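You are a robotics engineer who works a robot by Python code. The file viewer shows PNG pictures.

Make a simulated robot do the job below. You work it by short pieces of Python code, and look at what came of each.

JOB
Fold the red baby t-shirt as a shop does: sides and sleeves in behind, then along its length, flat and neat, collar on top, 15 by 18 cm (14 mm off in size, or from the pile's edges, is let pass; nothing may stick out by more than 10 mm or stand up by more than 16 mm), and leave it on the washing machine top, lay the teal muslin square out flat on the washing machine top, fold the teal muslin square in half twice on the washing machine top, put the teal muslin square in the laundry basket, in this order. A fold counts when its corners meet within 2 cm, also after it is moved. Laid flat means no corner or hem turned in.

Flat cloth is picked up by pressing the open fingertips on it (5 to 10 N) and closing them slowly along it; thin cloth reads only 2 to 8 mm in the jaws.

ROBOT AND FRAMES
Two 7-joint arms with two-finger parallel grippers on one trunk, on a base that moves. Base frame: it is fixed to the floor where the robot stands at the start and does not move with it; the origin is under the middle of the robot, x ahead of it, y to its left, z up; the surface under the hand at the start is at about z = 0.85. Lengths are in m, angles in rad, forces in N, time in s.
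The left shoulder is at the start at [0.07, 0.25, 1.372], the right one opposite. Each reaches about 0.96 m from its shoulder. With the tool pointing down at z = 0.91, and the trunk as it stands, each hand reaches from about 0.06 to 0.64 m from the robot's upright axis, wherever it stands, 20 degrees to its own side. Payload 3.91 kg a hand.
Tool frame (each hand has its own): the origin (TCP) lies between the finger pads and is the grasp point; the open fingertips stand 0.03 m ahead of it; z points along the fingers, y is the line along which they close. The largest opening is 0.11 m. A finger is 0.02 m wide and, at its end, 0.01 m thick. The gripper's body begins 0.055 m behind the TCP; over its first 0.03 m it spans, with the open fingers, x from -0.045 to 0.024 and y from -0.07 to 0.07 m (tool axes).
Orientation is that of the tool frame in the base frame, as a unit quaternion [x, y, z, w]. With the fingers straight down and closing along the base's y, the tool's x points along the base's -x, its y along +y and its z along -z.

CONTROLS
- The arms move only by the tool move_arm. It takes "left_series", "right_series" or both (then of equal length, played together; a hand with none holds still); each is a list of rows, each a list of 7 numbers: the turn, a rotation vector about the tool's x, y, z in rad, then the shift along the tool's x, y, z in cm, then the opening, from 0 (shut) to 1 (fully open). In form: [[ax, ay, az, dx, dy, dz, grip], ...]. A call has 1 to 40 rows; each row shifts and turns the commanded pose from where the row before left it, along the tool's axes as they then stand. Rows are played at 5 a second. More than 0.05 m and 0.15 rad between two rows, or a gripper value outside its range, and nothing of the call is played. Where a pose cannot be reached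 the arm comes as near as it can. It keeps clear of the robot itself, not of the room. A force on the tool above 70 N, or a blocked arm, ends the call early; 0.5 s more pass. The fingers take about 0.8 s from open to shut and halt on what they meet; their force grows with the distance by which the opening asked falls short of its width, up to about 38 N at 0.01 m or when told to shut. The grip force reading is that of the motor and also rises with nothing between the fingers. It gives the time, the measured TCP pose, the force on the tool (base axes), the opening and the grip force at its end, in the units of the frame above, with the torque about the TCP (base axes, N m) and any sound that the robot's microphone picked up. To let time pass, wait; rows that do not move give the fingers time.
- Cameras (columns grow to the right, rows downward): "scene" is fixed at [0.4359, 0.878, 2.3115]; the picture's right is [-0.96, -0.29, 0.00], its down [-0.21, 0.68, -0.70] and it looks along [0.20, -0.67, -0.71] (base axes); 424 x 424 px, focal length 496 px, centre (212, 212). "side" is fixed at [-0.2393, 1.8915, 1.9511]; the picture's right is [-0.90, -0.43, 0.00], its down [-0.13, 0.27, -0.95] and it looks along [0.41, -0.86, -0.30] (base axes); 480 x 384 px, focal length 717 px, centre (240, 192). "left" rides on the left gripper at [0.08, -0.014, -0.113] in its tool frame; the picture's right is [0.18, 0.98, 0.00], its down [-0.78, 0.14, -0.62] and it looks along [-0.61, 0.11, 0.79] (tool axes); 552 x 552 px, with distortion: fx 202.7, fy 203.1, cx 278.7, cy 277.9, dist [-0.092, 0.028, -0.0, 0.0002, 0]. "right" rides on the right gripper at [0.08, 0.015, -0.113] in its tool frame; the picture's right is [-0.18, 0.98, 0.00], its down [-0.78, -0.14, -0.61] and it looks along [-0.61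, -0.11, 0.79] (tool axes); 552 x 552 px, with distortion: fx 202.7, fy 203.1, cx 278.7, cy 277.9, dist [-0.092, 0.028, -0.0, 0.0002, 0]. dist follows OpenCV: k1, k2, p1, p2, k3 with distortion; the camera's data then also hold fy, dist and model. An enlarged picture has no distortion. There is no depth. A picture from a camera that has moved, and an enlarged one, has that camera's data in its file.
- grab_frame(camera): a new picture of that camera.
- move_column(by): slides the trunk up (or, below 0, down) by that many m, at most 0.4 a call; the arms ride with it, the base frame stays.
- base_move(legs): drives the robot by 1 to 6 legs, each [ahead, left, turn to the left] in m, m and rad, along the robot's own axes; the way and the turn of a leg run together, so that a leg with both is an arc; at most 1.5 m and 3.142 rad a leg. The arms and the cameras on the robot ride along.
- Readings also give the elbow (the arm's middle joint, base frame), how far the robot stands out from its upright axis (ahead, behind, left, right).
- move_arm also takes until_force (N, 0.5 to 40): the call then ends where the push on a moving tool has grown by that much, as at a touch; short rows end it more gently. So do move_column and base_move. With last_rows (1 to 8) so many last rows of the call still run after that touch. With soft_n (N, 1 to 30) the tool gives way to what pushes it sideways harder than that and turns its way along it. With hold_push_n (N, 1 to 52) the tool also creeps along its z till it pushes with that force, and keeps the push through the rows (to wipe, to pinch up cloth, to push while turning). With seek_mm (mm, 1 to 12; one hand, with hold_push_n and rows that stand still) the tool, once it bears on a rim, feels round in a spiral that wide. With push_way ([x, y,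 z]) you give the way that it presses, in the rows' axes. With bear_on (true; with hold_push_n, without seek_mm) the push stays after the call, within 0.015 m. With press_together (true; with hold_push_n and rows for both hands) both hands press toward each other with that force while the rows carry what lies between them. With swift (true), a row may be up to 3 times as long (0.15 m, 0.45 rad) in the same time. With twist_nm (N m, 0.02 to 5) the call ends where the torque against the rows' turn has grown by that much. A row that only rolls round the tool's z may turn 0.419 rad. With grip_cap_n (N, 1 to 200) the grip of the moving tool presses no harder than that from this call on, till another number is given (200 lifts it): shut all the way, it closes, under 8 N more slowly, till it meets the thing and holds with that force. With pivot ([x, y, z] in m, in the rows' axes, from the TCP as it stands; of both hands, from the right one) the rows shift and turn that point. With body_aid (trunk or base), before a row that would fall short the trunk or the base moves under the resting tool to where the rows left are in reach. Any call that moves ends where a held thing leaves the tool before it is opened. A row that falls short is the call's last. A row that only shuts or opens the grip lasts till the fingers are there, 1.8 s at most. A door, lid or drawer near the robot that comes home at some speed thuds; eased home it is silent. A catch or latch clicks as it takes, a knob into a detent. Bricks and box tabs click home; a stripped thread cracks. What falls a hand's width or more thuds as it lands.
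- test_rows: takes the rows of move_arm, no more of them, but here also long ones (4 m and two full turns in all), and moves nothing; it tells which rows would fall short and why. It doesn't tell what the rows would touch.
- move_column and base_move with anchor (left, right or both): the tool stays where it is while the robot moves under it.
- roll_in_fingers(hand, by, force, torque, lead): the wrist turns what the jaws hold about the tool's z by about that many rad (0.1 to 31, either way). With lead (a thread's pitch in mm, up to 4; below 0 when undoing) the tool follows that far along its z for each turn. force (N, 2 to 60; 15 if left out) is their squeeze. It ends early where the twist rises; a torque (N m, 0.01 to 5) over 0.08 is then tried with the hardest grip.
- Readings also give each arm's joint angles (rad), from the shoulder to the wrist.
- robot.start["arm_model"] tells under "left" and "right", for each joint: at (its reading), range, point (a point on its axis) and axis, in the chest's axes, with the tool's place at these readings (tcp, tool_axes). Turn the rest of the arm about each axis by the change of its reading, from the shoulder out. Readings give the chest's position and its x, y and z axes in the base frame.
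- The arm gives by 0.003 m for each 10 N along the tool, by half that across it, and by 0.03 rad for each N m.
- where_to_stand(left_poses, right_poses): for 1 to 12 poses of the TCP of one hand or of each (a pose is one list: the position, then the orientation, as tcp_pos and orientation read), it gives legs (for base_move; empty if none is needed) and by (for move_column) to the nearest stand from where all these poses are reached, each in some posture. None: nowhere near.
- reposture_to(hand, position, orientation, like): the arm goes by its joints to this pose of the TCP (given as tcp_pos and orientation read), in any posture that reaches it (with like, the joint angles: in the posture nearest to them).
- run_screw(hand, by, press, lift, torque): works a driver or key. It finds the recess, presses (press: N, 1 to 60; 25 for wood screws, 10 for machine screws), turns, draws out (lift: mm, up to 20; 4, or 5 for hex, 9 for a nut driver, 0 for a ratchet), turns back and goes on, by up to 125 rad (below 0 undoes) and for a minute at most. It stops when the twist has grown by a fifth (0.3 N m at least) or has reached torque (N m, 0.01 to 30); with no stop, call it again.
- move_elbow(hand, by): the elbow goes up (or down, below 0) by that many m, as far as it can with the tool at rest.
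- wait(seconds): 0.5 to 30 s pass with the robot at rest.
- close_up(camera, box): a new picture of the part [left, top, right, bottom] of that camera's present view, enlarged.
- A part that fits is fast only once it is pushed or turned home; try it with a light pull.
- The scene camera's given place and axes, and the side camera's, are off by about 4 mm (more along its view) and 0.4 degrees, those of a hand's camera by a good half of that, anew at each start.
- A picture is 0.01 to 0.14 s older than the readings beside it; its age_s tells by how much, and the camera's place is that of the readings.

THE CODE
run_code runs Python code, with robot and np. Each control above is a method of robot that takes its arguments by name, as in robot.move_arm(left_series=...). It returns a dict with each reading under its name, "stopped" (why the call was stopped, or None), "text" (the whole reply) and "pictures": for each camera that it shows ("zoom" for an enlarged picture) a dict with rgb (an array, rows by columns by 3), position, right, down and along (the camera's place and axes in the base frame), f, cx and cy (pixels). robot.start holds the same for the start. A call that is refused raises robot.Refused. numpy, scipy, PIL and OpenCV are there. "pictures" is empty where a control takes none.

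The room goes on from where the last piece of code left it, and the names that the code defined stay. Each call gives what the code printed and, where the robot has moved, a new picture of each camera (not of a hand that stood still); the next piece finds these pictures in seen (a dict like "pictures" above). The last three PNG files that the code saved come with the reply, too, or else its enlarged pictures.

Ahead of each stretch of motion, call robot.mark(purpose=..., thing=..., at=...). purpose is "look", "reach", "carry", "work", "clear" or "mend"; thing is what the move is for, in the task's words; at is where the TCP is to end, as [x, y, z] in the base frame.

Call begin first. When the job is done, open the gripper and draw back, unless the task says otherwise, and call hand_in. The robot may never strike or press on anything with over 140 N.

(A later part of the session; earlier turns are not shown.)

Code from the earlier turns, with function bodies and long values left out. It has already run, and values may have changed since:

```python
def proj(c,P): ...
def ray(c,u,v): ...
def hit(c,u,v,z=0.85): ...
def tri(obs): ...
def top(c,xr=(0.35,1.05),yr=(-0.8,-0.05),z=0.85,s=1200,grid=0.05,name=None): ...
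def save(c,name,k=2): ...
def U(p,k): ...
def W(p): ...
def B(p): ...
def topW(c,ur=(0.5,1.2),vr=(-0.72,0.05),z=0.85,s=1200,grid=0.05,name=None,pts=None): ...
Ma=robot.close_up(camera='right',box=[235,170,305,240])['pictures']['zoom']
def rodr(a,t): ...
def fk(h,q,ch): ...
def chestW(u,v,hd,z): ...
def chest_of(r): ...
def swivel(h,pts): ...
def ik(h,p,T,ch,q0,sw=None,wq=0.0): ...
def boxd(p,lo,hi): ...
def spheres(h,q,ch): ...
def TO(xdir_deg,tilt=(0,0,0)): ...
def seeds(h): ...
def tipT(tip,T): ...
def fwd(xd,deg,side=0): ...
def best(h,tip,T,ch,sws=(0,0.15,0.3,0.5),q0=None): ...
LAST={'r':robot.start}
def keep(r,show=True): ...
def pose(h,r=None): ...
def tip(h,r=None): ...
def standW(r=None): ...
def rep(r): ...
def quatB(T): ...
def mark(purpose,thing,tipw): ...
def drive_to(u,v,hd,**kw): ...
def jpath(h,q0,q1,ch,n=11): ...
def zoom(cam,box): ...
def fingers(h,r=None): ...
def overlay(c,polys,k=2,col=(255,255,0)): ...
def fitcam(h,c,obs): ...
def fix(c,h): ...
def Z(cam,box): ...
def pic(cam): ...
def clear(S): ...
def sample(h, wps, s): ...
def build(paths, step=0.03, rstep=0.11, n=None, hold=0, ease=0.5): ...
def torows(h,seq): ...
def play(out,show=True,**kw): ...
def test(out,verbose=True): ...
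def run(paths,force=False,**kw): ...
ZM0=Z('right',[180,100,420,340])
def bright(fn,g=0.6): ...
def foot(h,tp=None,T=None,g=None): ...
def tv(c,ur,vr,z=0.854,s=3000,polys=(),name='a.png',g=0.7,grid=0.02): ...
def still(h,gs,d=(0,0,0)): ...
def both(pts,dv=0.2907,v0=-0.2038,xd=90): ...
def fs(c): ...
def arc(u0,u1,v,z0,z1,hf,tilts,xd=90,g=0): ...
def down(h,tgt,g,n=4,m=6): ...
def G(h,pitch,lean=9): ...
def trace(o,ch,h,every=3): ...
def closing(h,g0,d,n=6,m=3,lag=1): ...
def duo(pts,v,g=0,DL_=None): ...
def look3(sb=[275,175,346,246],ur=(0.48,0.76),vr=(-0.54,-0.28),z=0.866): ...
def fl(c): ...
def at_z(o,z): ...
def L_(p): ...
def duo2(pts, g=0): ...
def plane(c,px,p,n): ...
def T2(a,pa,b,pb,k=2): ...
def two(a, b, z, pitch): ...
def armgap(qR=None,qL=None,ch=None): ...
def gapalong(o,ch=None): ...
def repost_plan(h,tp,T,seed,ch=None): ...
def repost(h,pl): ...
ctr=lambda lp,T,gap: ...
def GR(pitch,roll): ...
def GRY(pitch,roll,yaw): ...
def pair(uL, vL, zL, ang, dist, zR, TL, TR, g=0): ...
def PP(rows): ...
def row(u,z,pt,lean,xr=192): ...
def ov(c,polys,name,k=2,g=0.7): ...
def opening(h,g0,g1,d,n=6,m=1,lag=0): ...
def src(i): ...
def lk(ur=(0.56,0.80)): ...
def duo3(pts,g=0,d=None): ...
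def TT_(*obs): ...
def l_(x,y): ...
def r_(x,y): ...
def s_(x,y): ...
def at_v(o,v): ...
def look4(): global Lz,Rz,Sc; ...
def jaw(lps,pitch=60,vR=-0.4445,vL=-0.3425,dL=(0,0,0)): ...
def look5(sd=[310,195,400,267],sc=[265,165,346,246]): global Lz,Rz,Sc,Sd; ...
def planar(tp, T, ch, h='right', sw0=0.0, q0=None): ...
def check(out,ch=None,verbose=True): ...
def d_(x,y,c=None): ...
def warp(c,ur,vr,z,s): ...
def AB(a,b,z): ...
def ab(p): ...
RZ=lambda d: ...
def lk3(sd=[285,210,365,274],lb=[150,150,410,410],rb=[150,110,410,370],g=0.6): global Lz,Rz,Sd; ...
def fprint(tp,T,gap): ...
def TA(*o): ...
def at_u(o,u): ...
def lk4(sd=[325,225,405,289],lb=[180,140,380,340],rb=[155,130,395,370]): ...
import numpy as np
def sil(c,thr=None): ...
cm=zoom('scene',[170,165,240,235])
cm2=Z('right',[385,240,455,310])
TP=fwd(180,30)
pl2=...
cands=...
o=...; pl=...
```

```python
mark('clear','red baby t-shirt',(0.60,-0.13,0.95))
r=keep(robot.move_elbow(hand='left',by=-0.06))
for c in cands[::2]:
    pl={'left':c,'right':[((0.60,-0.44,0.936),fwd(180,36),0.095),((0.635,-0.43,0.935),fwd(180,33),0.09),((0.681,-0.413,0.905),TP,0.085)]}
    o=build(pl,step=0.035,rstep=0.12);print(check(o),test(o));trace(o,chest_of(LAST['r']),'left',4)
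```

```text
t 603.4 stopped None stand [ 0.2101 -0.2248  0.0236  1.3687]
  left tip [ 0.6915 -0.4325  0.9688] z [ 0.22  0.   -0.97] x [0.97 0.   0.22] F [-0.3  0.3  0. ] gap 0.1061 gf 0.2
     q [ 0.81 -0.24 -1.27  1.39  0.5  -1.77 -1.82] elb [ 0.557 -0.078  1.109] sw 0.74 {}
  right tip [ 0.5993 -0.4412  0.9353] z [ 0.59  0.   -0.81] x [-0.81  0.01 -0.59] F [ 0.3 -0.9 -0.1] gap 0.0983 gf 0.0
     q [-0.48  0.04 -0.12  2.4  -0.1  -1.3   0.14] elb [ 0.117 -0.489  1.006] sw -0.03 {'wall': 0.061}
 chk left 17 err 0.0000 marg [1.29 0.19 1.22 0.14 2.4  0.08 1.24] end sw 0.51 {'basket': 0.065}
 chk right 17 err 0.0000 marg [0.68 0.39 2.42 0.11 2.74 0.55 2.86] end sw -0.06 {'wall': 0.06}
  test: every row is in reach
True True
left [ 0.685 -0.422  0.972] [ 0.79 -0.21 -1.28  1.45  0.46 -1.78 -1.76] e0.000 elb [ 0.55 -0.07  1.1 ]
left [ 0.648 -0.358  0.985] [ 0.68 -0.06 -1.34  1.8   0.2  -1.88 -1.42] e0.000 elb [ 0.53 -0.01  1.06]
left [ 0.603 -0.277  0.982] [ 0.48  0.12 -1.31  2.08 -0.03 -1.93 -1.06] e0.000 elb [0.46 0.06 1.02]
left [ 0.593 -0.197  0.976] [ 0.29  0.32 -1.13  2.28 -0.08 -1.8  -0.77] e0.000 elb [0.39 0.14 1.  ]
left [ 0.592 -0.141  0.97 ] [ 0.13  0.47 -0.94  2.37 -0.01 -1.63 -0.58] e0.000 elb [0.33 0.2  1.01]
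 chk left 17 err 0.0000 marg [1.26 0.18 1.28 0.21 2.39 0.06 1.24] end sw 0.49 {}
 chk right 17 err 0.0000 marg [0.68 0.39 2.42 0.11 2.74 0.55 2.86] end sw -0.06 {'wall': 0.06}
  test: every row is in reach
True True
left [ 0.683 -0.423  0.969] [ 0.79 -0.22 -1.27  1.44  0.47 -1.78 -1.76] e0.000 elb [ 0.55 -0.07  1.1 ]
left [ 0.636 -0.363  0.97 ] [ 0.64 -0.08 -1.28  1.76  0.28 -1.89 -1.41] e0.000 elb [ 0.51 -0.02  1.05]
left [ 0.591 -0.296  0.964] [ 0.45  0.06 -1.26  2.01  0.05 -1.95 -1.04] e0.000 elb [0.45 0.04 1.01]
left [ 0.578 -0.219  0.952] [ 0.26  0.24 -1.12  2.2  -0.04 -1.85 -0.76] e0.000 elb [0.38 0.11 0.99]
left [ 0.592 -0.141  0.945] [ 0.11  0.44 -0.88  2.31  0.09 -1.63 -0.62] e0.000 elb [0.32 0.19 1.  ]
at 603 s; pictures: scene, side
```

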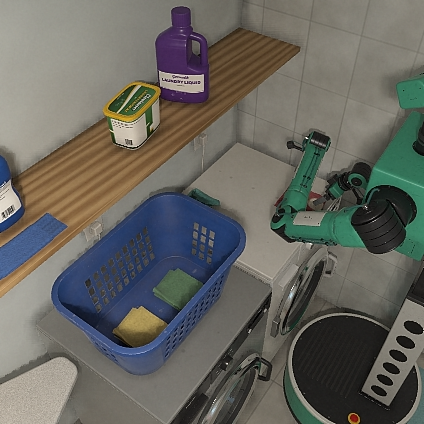

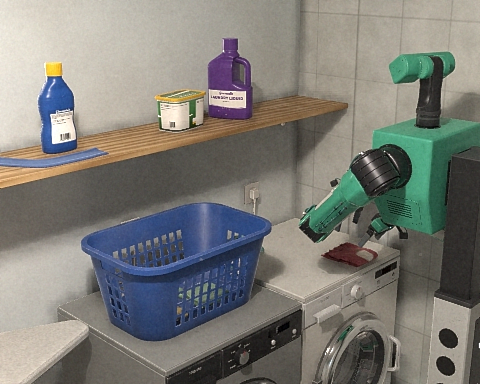

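```python
mark('reach','red baby t-shirt',(0.681,-0.413,0.868))
c=[(L_((0.655,-0.345,0.98)),fwd(20,31),0.09),(L_((0.61,-0.24,0.972)),fwd(55,39),0.07),(L_((0.60,-0.13,0.97)),G('left',35,8),0.05)]
pl={'left':c,'right':[((0.60,-0.44,0.936),fwd(180,36),0.095),((0.635,-0.43,0.935),fwd(180,33),0.09),((0.681,-0.413,0.897),TP,0.085)]}
r=run(pl,step=0.035,rstep=0.12)
if r is not None and r['stopped'] is None:
    r=run({'right':[((0.681,-0.413,0.862),TP,0.085)]},step=0.006,until_force=3)
c2=zoom('side',[316,228,386,284]);save(c2,'a.png',2);bright('a.png',0.7);Sd=fs(c2)
```

```text
chk left 18 err 0.0000 marg [1.31 0.19 1.18 0.15 2.4  0.14 1.24] end sw 0.57 {'basket': 0.066}
 chk right 18 err 0.0000 marg [0.68 0.39 2.42 0.11 2.74 0.56 2.86] end sw -0.06 {'wall': 0.06}
t 608.1 stopped None stand [ 0.2101 -0.2248  0.0236  1.369 ]
  left tip [ 0.5928 -0.1393  0.9661] z [ 0.57 -0.14 -0.81] x [ 0.08  0.99 -0.11] F [-0.4  0.4  0.2] gap 0.0502 gf 0.1
     q [ 0.18  0.53 -1.04  2.37 -0.06 -1.58 -0.5 ] elb [0.34  0.217 1.022] sw 0.59 {}
  right tip [ 0.6804 -0.4114  0.897 ] z [ 0.5   0.   -0.87] x [-0.87 -0.01 -0.5 ] F [ 0.2 -0.3 -0.5] gap 0.0864 gf 0.0
     q [-0.21 -0.01 -0.14  2.14 -0.11 -1.42  0.13] elb [ 0.221 -0.466  0.974] sw -0.05 {}
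 chk right 8 err 0.0000 marg [0.93 0.39 2.43 0.38 2.75 0.6  2.86] end sw -0.05 {}
t 610.2 stopped stopped in row 8 (right hand): the force on the tool changed by as much as was asked; the commanded pose now lies on the row's line, as far along as the tool got stand [ 0.2101 -0.2248  0.0236  1.3689]
  left tip [ 0.593  -0.1392  0.966 ] z [ 0.57 -0.14 -0.81] x [ 0.08  0.99 -0.11] F [0.3 0.2 0.6] gap 0.0502 gf 0.0
     q [ 0.18  0.53 -1.04  2.37 -0.06 -1.58 -0.5 ] elb [0.34  0.217 1.022] sw 0.59 {}
  right tip [ 0.6813 -0.4136  0.8704] z [ 0.5  -0.01 -0.87] x [-0.87  0.   -0.5 ] F [ 0.  -0.1  1.5] gap 0.0861 gf 0.0
     q [-0.23 -0.01 -0.14  2.08 -0.12 -1.34  0.15] elb [ 0.214 -0.467  0.975] sw -0.06 {}
at 610 s; pictures: scene, right, left, side, a.png
```

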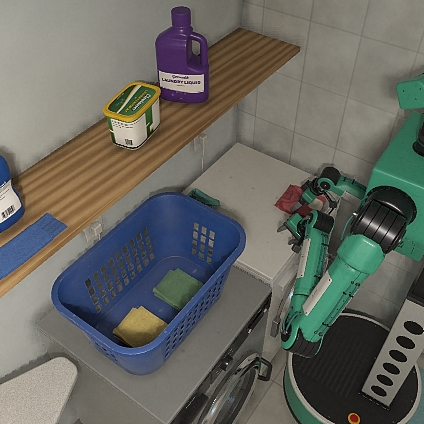

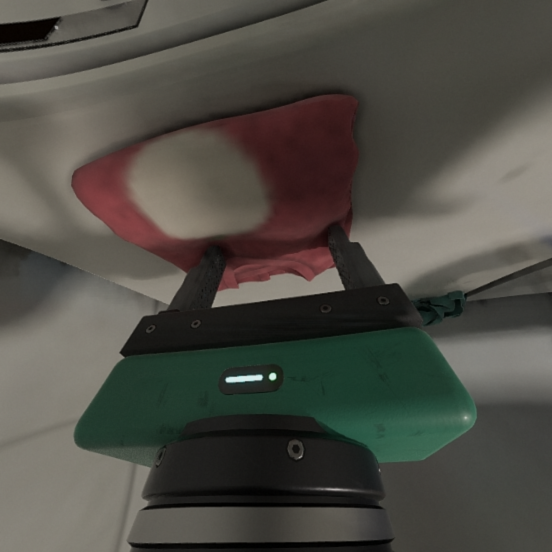

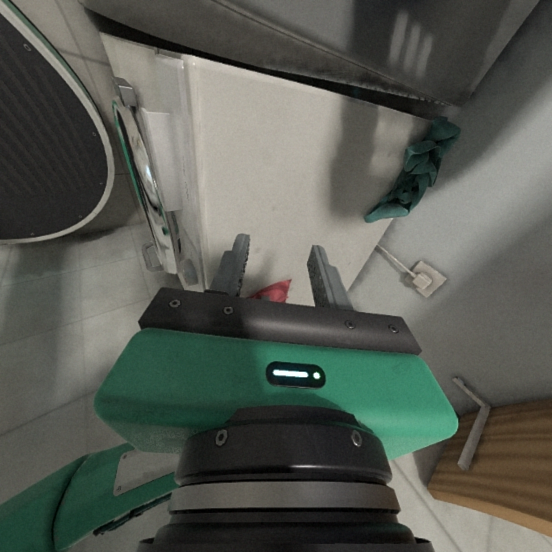

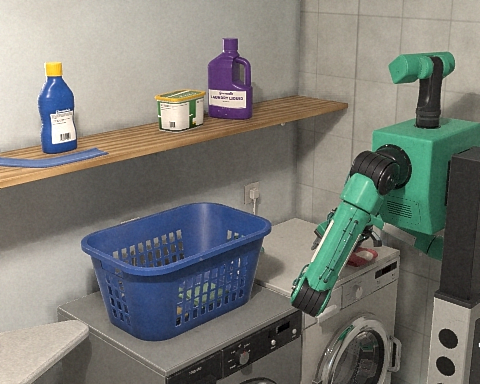

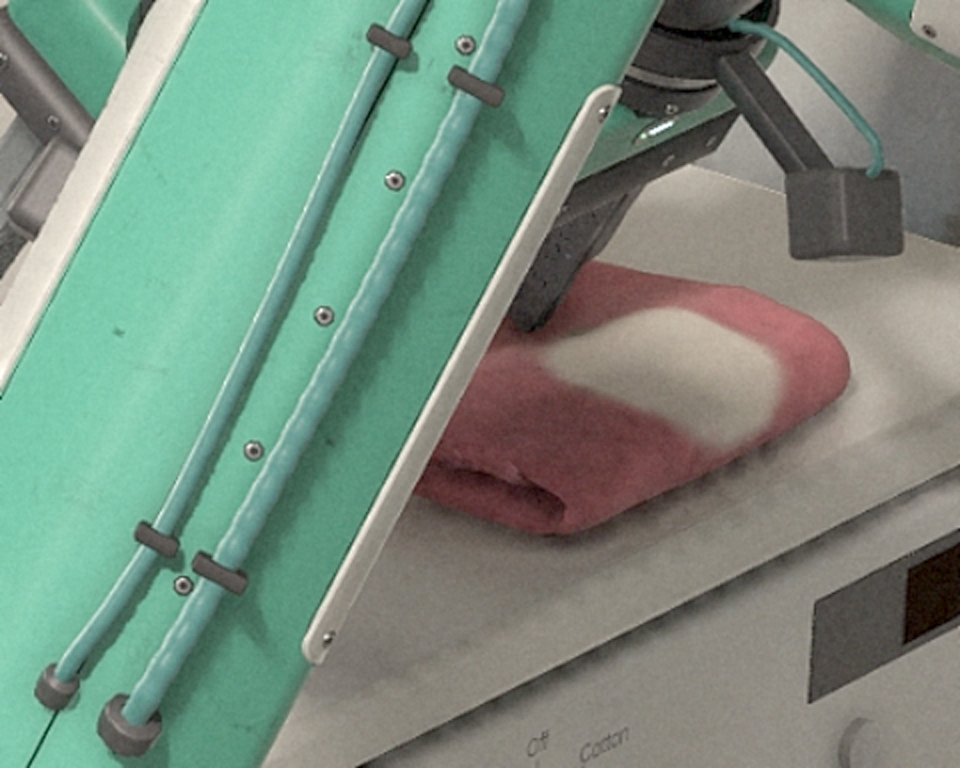

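```python
t1=tip('right');T1=fwd(180,30,-1.5);T2_=RZ(-3)@T1
mark('carry','red baby t-shirt',(1.018,-0.521,0.87))
pl2={'right':[(t1+[0,0,-0.001],T1,0.085),((0.85,-0.467,t1[2]-0.001),RZ(-1.5)@T1,0.085),((1.016,-0.521,t1[2]-0.001),T2_,0.085)]}
r=run(pl2,step=0.02,hold_push_n=2.5)
c2=zoom('scene',[215,135,295,215]);save(c2,'a.png',2);bright('a.png',0.7);Sc=fs(c2)
tv(Sc,(0.90,1.16),(-0.66,-0.40),z=0.864,s=3000,name='b.png')
```

```text
chk right 22 err 0.0000 marg [0.93 0.39 2.42 0.44 2.71 0.65 2.85] end sw 0.09 {'wall': 0.03}
t 615.6 stopped None stand [ 0.2101 -0.2248  0.0236  1.3688]
  left tip [ 0.5929 -0.1397  0.9661] z [ 0.57 -0.14 -0.81] x [ 0.08  0.99 -0.11] F [-0.   0.1  0.3] gap 0.0502 gf 0.1
     q [ 0.18  0.53 -1.04  2.38 -0.07 -1.58 -0.5 ] elb [0.339 0.217 1.022] sw 0.59 {}
  right tip [ 1.0165 -0.5208  0.8677] z [ 0.5  -0.05 -0.87] x [-0.87  0.04 -0.5 ] F [ 0.  -0.7 -0.5] gap 0.0861 gf 0.1
     q [ 0.62  0.09 -0.01  1.01  0.03 -1.11  0.04] elb [ 0.533 -0.502  1.057] sw 0.09 {'wall': 0.03, 'top': 0.077}
at 616 s; pictures: scene, right, side, a.png, b.png
```

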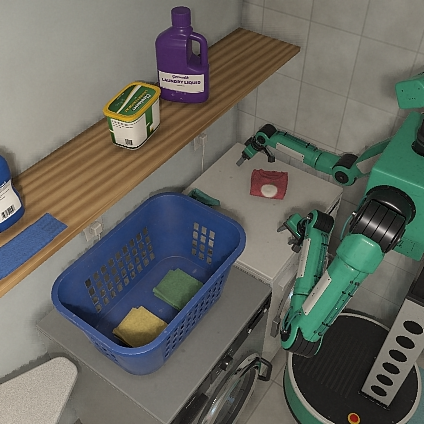

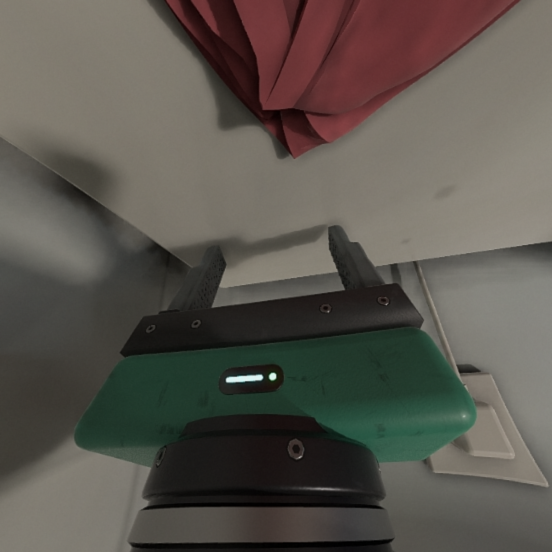

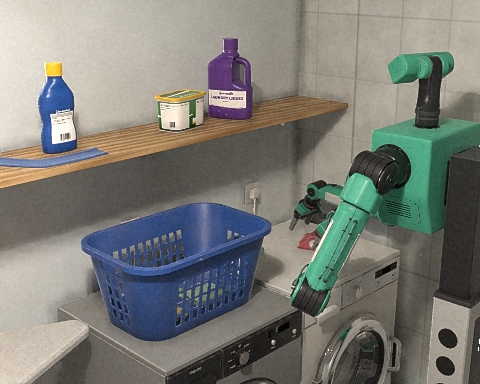

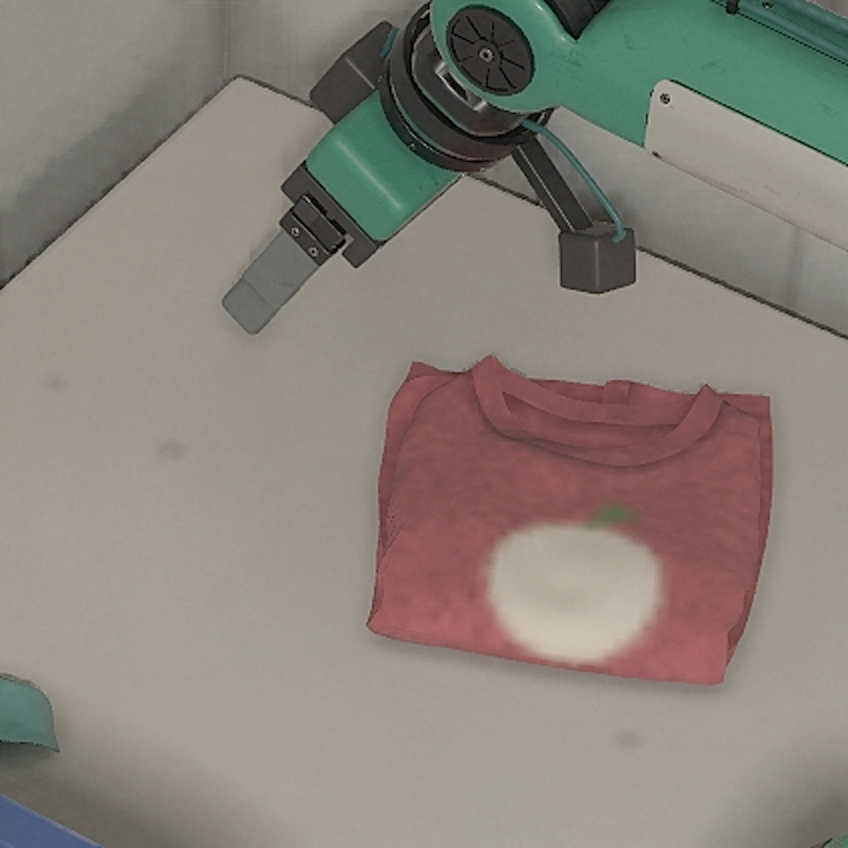

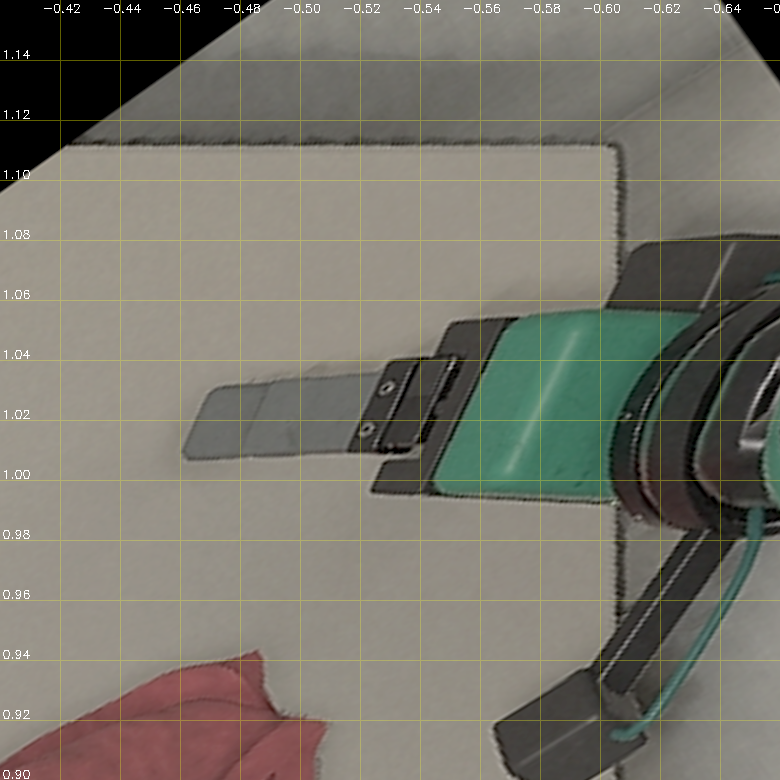

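```python
print(LAST['r']['text'][:600])
c2=zoom('scene',[240,160,300,210]);save(c2,'a.png',2);bright('a.png',0.7);Sc=fs(c2)
tv(Sc,(0.72,0.97),(-0.56,-0.29),z=0.862,s=3300,name='b.png')
cl=Z('left',[230,215,350,335]);save(cl,'c.png',1.5);bright('c.png',0.6)
```

```text
t: 615.6
left_tcp_pos: [0.5004, -0.3156, 0.9904]
left_orientation: [0.788, 0.534, 0.121, 0.283]
left_wrist_force: [0.0, 0.1, 0.3]
left_moment: [-0.01, 0.0, -0.01]
left_finger_gap: 0.0502
left_grip_force: 0.1
left_joint angles: [0.176, 0.529, -1.04, 2.377, -0.066, -1.578, -0.496]
left_elbow: [0.391, 0.0949, 1.0218]
right_tcp_pos: [0.778, -0.8171, 0.8937]
right_orientation: [0.185, 0.948, -0.061, 0.251]
right_wrist_force: [-0.2, -0.7, -0.5]
right_moment: [0.07, -0.05, 0.05]
right_finger_gap: 0.0861
right_grip_force: 0.1
right_joint angles: [0.623, 0.093, -0.007, 1.009, 0.033, -1.11, 0.045]
right
at 616 s; pictures: a.png, b.png, c.png
```

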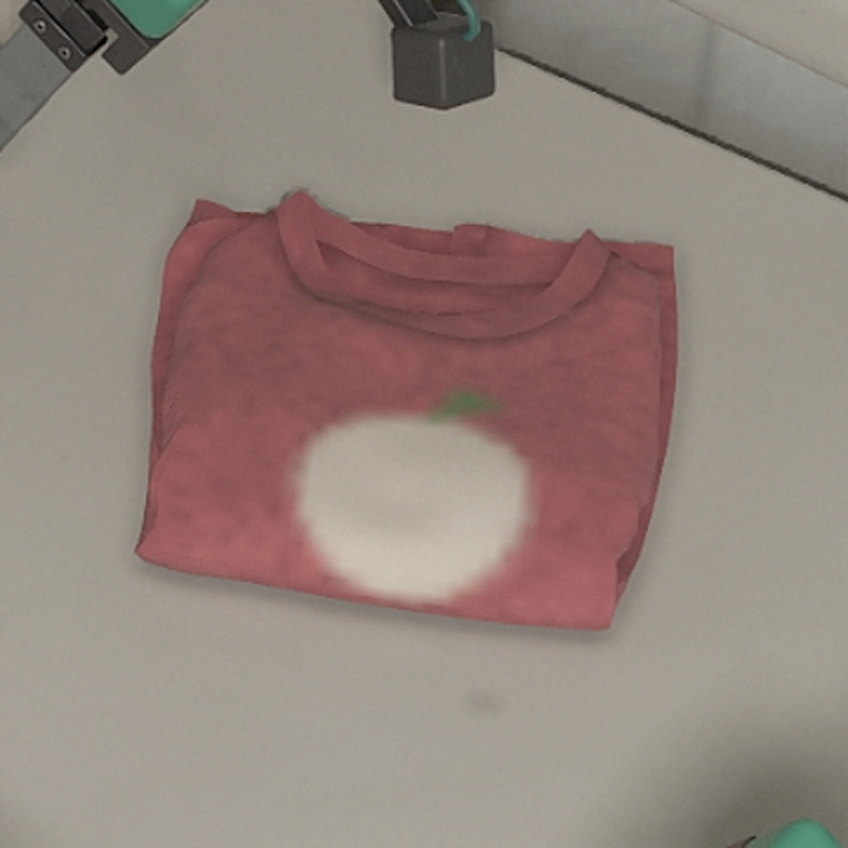

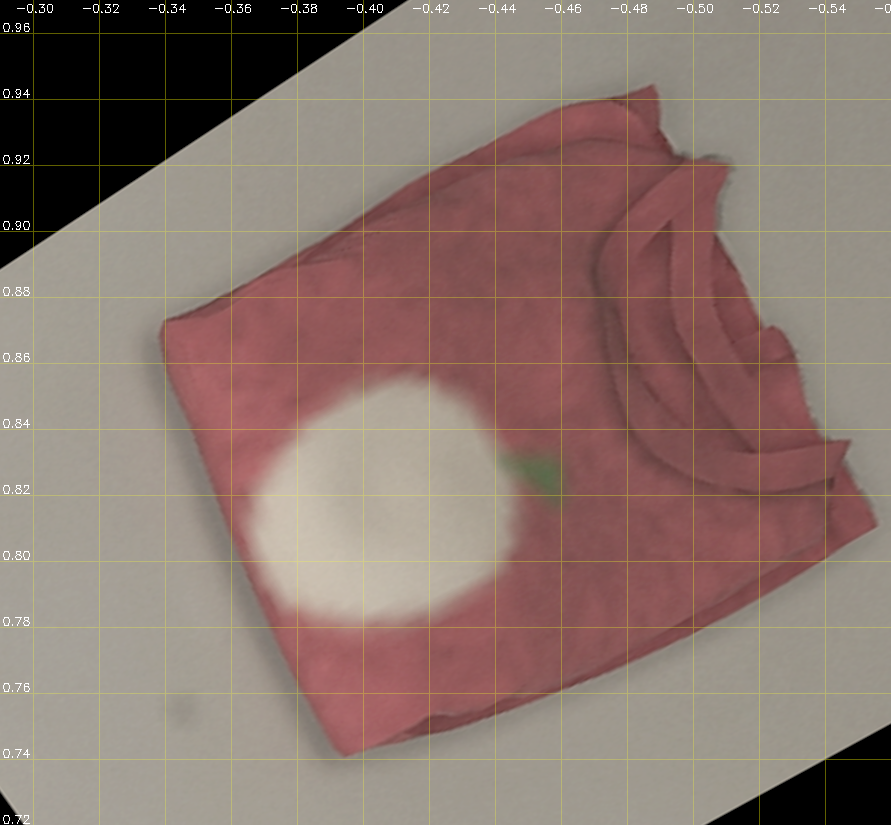

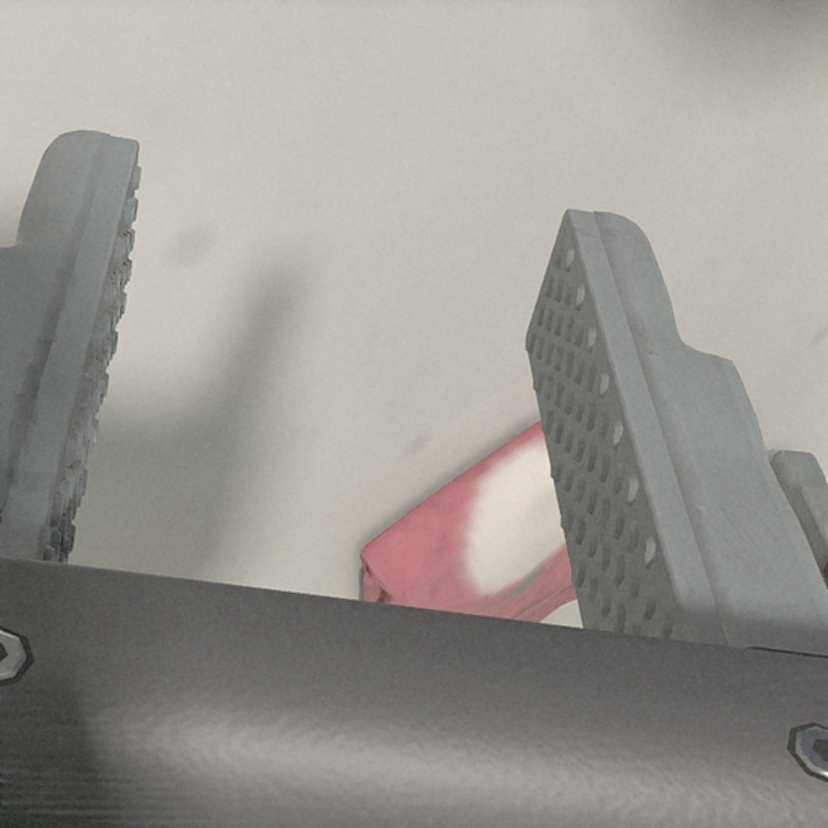

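```python
TA=RZ(-65.6)@fwd(180,3)
mark('mend','red baby t-shirt',(0.848,-0.441,0.864))
pl={'right':[((1.005,-0.515,0.905),RZ(-6)@fwd(180,27),0.085),((0.92,-0.47,0.93),RZ(-35)@fwd(180,14),0.082),((0.850,-0.441,0.91),TA,0.078),((0.848,-0.441,0.888),TA,0.078)]}
r=run(pl,step=0.03,rstep=0.12)
c2=zoom('scene',[240,155,300,215]);save(c2,'a.png',2);bright('a.png',0.7);Sc=fs(c2)
Rz=Z('right',[140,100,420,380]);tv(Rz,(0.72,0.97),(-0.56,-0.31),z=0.870,s=3300,name='b.png',polys=fprint((0.848,-0.441,0.87),TA,0.078))
```

```text
chk right 14 err 0.0000 marg [1.64 0.19 2.36 1.   2.52 0.16 2.01] end sw -0.31 {'wall': 0.031}
t 618.7 stopped None stand [ 0.2101 -0.2248  0.0236  1.3689]
  left tip [ 0.5929 -0.1393  0.9661] z [ 0.57 -0.14 -0.81] x [ 0.08  0.99 -0.11] F [-0.   0.3  0.1] gap 0.0502 gf 0.1
     q [ 0.18  0.53 -1.04  2.38 -0.06 -1.58 -0.5 ] elb [0.339 0.217 1.022] sw 0.59 {}
  right tip [ 0.8477 -0.4411  0.8877] z [ 0.02 -0.05 -1.  ] x [-0.41  0.91 -0.05] F [-0.4  0.4 -0.4] gap 0.0771 gf 0.1
     q [ 0.48 -0.22  0.21  1.4  -0.34 -1.8   0.99] elb [ 0.481 -0.386  1.031] sw -0.31 {}
at 619 s; pictures: scene, right, side, a.png, b.png
```

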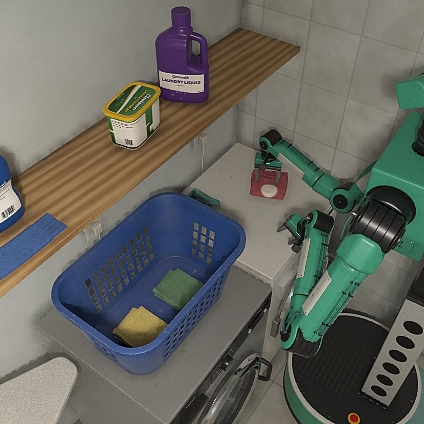

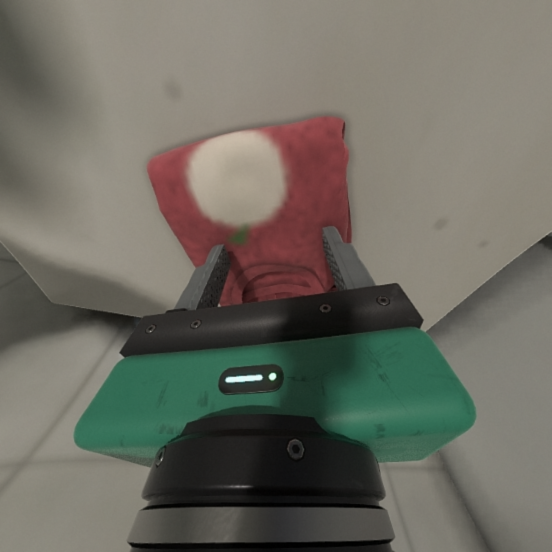

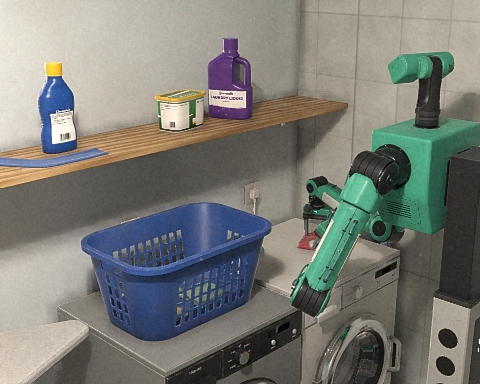

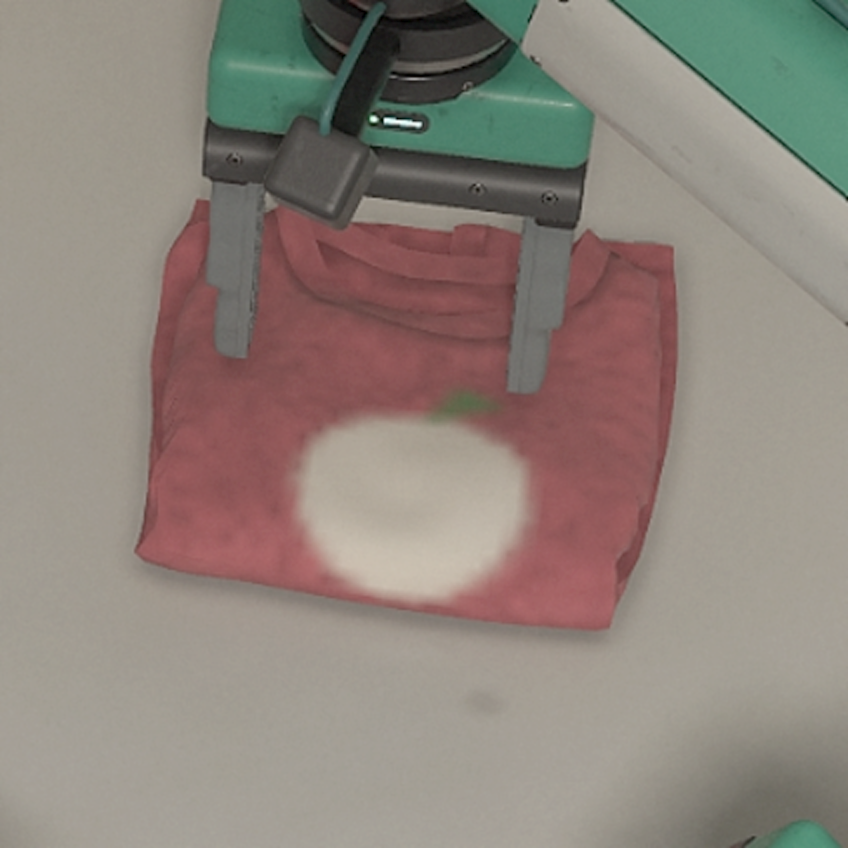

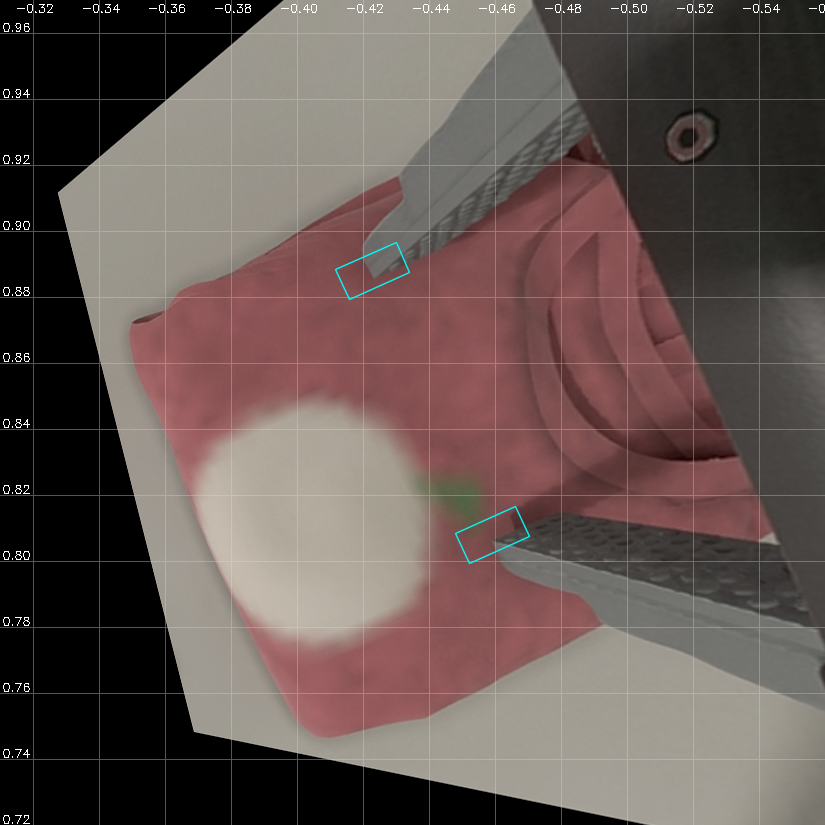

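```python
r=run({'right':[((0.848,-0.441,0.855),TA,0.078)]},step=0.006,until_force=4)
t1=tip('right');z0=t1[2]-0.001
mark('carry','red baby t-shirt',(1.013,-0.520,0.868))
pl2={'right':[((0.848,-0.441,z0),TA,0.078),((0.868,-0.452,z0+0.0005),RZ(-36)@fwd(180,6),0.078),((0.90,-0.47,z0+0.001),RZ(-6)@fwd(180,11),0.078)]}
r=run(pl2,step=0.016,rstep=0.085,hold_push_n=5,hold=1)
c2=zoom('scene',[228,145,298,215]);save(c2,'a.png',2);bright('a.png',0.7);Sc=fs(c2)
```

```text
chk right 7 err 0.0000 marg [1.62 0.19 2.35 1.13 2.53 0.22 2.  ] end sw -0.31 {}
t 620.6 stopped stopped in row 7 (right hand): the force on the tool changed by as much as was asked; the commanded pose now lies on the row's line, as far along as the tool got stand [ 0.2101 -0.2248  0.0236  1.3687]
  left tip [ 0.5933 -0.139   0.9663] z [ 0.57 -0.14 -0.81] x [ 0.08  0.99 -0.11] F [-0.   0.3  0.4] gap 0.0502 gf 0.1
     q [ 0.18  0.53 -1.04  2.38 -0.06 -1.58 -0.5 ] elb [0.339 0.217 1.022] sw 0.59 {}
  right tip [ 0.8486 -0.4408  0.867 ] z [ 0.02 -0.04 -1.  ] x [-0.41  0.91 -0.05] F [-0.4  1.5  2.7] gap 0.0771 gf 0.1
     q [ 0.47 -0.21  0.21  1.36 -0.33 -1.75  1.  ] elb [ 0.478 -0.387  1.029] sw -0.31 {}
 chk right 17 err 0.0000 marg [1.62 0.2  2.35 1.17 2.53 0.26 2.01] end sw 0.01 {}
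t 624.4 stopped None stand [ 0.2101 -0.2248  0.0236  1.3688]
  left tip [ 0.5927 -0.1392  0.9664] z [ 0.57 -0.14 -0.81] x [ 0.08  0.99 -0.11] F [-0.3  0.8  0.5] gap 0.0502 gf 0.1
     q [ 0.18  0.53 -1.04  2.38 -0.06 -1.58 -0.5 ] elb [0.339 0.217 1.022] sw 0.59 {}
  right tip [ 0.8992 -0.4694  0.8669] z [ 0.19 -0.02 -0.98] x [-0.98  0.1  -0.19] F [-1.6  0.9  4.8] gap 0.0771 gf 0.1
     q [ 0.49  0.01  0.01  1.3  -0.02 -1.59  0.12] elb [ 0.489 -0.471  1.025] sw 0.01 {'wall': 0.079}
at 624 s; pictures: scene, right, side, a.png
```

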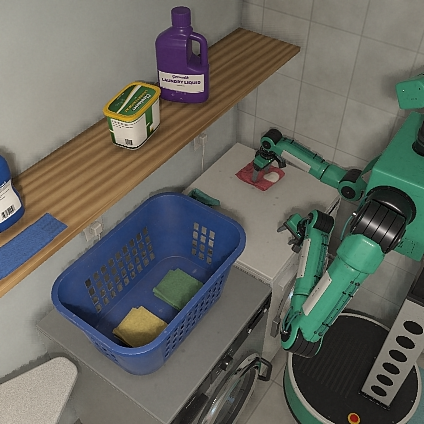

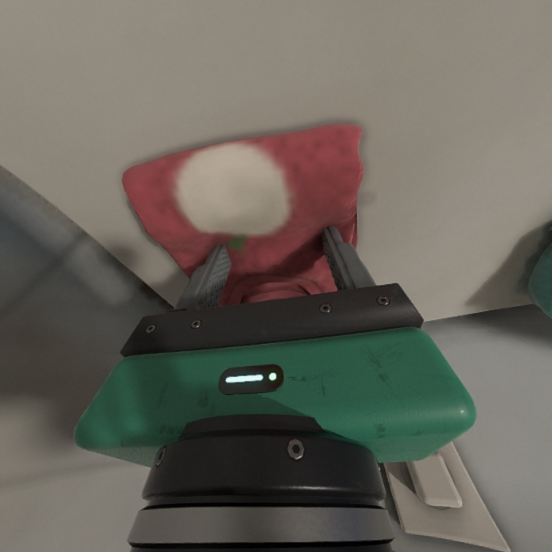

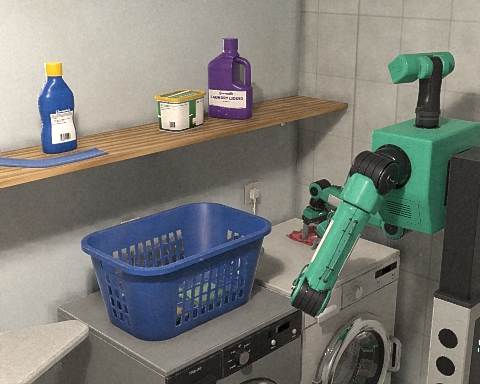

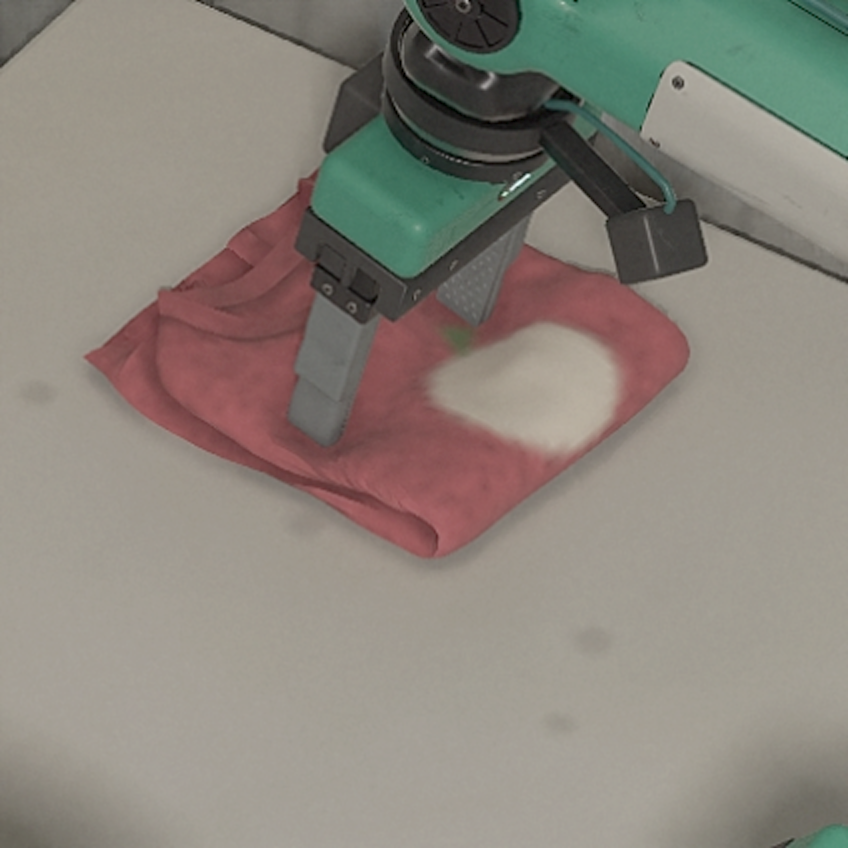

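```python
tv(Sc,(0.78,1.04),(-0.60,-0.34),z=0.860,s=3200,name='a.png',polys=fprint(tip('right'),pose('right')[1],0.078))
Rz=Z('right',[110,80,410,380]);tv(Rz,(0.78,1.04),(-0.60,-0.34),z=0.866,s=3200,name='b.png')
```

```text
at 627 s; pictures: a.png, b.png
```

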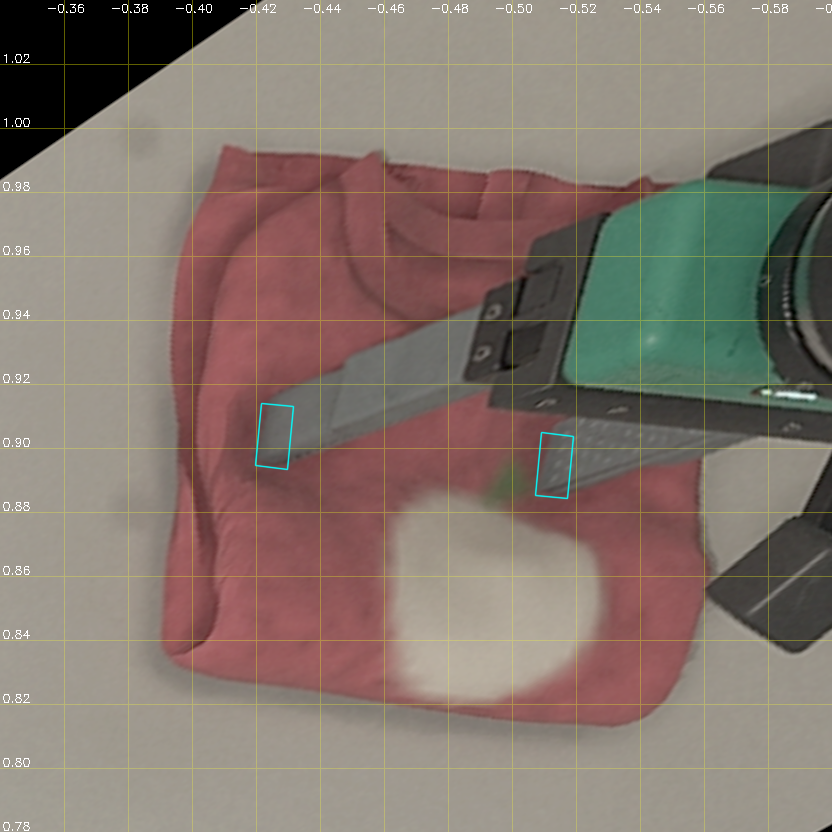

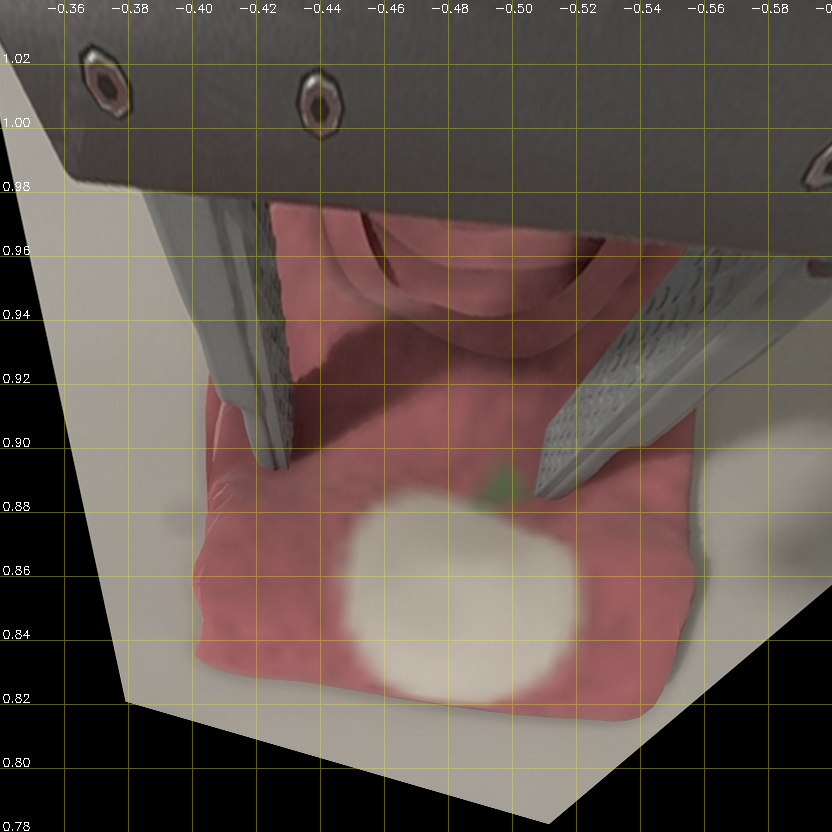

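```python
ch=chest_of(LAST['r'])
for dz in (0,-0.08):
  ch2=(ch[0]+[0,0,dz],ch[1])
  for u in (0.88,0.91,0.94,0.97):
    q=np.array([0.5,-0.2,0.2,1.3,-0.3,-1.7,1.4]);T=fwd(90,-4,0);p=tipT(np.array([u,-0.53,0.866]),T)
    for _ in range(4): q,e=ik('right',p,T,ch2,q,wq=0.002)
    print(dz,u,q.round(2),round(e,4),'sw %.2f'%swivel('right',fk('right',q,ch2)[2]),{k:round(v,3) for k,v in clear(spheres('right',q,ch2)).items() if v<0.09})
tv(ZM0,(0.58,0.90),(-0.30,0.02),z=0.87,s=2600,name='a.png')
tv(Ma,(0.58,0.90),(-0.30,0.02),z=0.87,s=2600,name='b.png')
```

```text
0 0.88 [ 0.63 -0.05  0.31  1.1  -0.23 -1.77  1.34] 0.0 sw -0.24 {'wall': 0.04, 'top': 0.083}
0 0.91 [ 0.72 -0.02  0.3   0.94 -0.23 -1.7   1.36] 0.0 sw -0.24 {'wall': 0.04, 'top': 0.083}
0 0.94 [ 0.83  0.    0.3   0.75 -0.23 -1.62  1.39] 0.0 sw -0.23 {'wall': 0.04, 'top': 0.083}
0 0.97 [ 0.98  0.04  0.29  0.45 -0.23 -1.49  1.43] 0.0 sw -0.23 {'wall': 0.04, 'top': 0.083, 'back': 0.063}
-0.08 0.88 [ 0.67 -0.06  0.3   1.25 -0.26 -1.95  1.31] 0.0 sw -0.24 {'wall': 0.04, 'top': 0.06}
-0.08 0.91 [ 0.75 -0.04  0.29  1.11 -0.25 -1.89  1.34] 0.0 sw -0.24 {'wall': 0.04, 'top': 0.081}
-0.08 0.94 [ 0.84 -0.02  0.29  0.94 -0.25 -1.82  1.36] 0.0 sw -0.24 {'wall': 0.04, 'top': 0.083}
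-0.08 0.97 [ 0.95  0.01  0.29  0.73 -0.24 -1.73  1.4 ] 0.0 sw -0.24 {'wall': 0.04, 'top': 0.083, 'back': 0.063}
at 627 s; pictures: a.png, b.png
```

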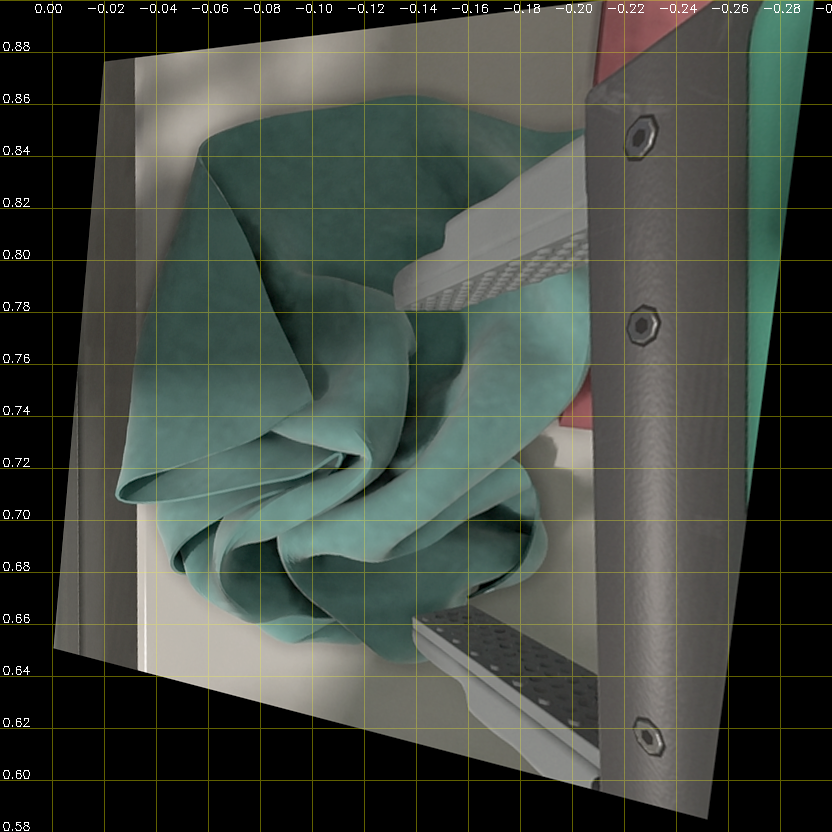

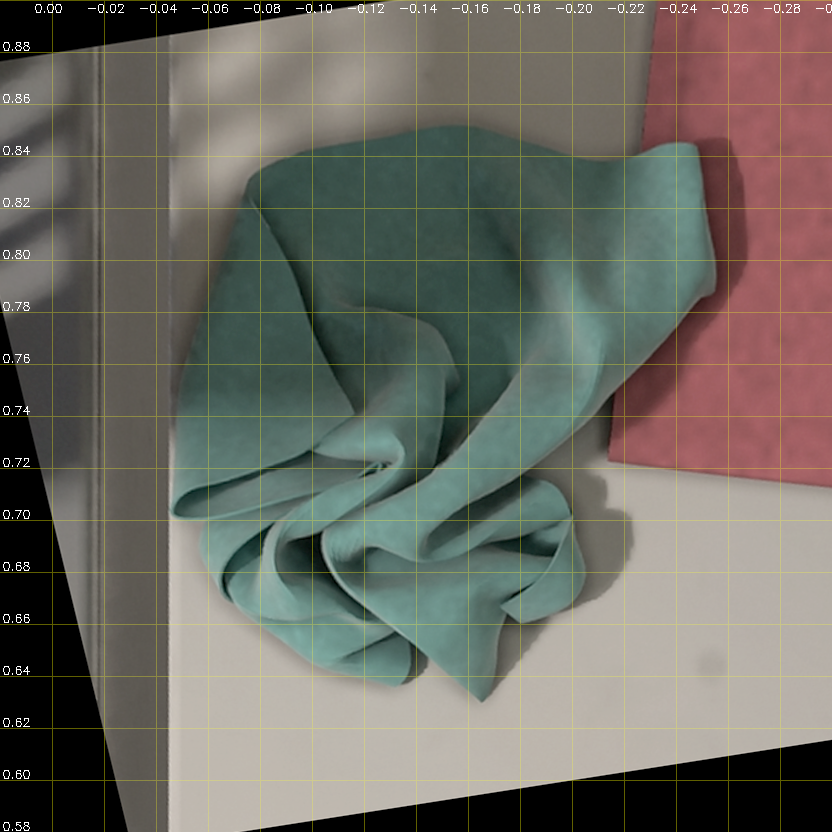

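```python
t1=tip('right')
mark('carry','red baby t-shirt',(0.965,-0.521,0.868))
r=run({'right':[((0.965,-0.521,t1[2]-0.0003),fwd(180,13),0.078)]},step=0.014,hold_push_n=4,hold=1)
if r is not None and r['stopped'] is None:
    mark('reach','red baby t-shirt',(0.95,-0.531,0.90))
    r=run({'right':[((0.962,-0.521,0.905),fwd(180,13),0.078),((0.953,-0.527,0.935),fwd(135,8),0.09),((0.950,-0.533,0.945),fwd(90,4),0.10)]},step=0.02,rstep=0.14)
c2=zoom('scene',[222,138,292,208]);save(c2,'a.png',2);bright('a.png',0.7);Sc=fs(c2)
Rz=Z('right',[130,100,430,400]);tv(Rz,(0.85,1.09),(-0.64,-0.42),z=0.866,s=3800,name='b.png',g=0.6)
```

```text
chk right 9 err 0.0000 marg [1.66 0.42 2.54 0.96 2.79 0.43 2.9 ] end sw 0.06 {'wall': 0.024}
t 629.4 stopped None stand [ 0.2101 -0.2248  0.0236  1.3688]
  left tip [ 0.5928 -0.1395  0.9664] z [ 0.57 -0.14 -0.81] x [ 0.08  0.99 -0.11] F [-0.4  0.8  0.5] gap 0.0502 gf 0.1
     q [ 0.18  0.53 -1.04  2.38 -0.06 -1.58 -0.5 ] elb [0.339 0.217 1.022] sw 0.59 {}
  right tip [ 0.9645 -0.5219  0.8697] z [ 0.22 -0.   -0.97] x [-0.97 -0.   -0.22] F [-0.6  0.2  0.7] gap 0.0771 gf 0.1
     q [ 0.65  0.09  0.02  1.02  0.07 -1.46 -0.05] elb [ 0.543 -0.502  1.065] sw 0.07 {'wall': 0.025}
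 chk right 16 err 0.0000 marg [1.81 0.33 2.19 1.   2.56 0.28 1.7 ] end sw -0.33 {'wall': 0.022}
t 633.1 stopped None stand [ 0.2101 -0.2248  0.0236  1.3689]
  left tip [ 0.5929 -0.1393  0.9663] z [ 0.57 -0.14 -0.81] x [ 0.08  0.99 -0.11] F [-0.2  0.6  0.3] gap 0.0502 gf 0.1
     q [ 0.18  0.53 -1.04  2.38 -0.07 -1.58 -0.5 ] elb [0.339 0.217 1.022] sw 0.59 {}
  right tip [ 0.95   -0.5328  0.9449] z [ 0.07  0.   -1.  ] x [0. 1. 0.] F [ 0.1  0.1 -0.1] gap 0.0983 gf 0.0
     q [ 0.78 -0.08  0.38  1.09 -0.3  -1.73  1.3 ] elb [ 0.578 -0.44   1.099] sw -0.33 {'wall': 0.037}
at 633 s; pictures: scene, right, side, a.png, b.png
```

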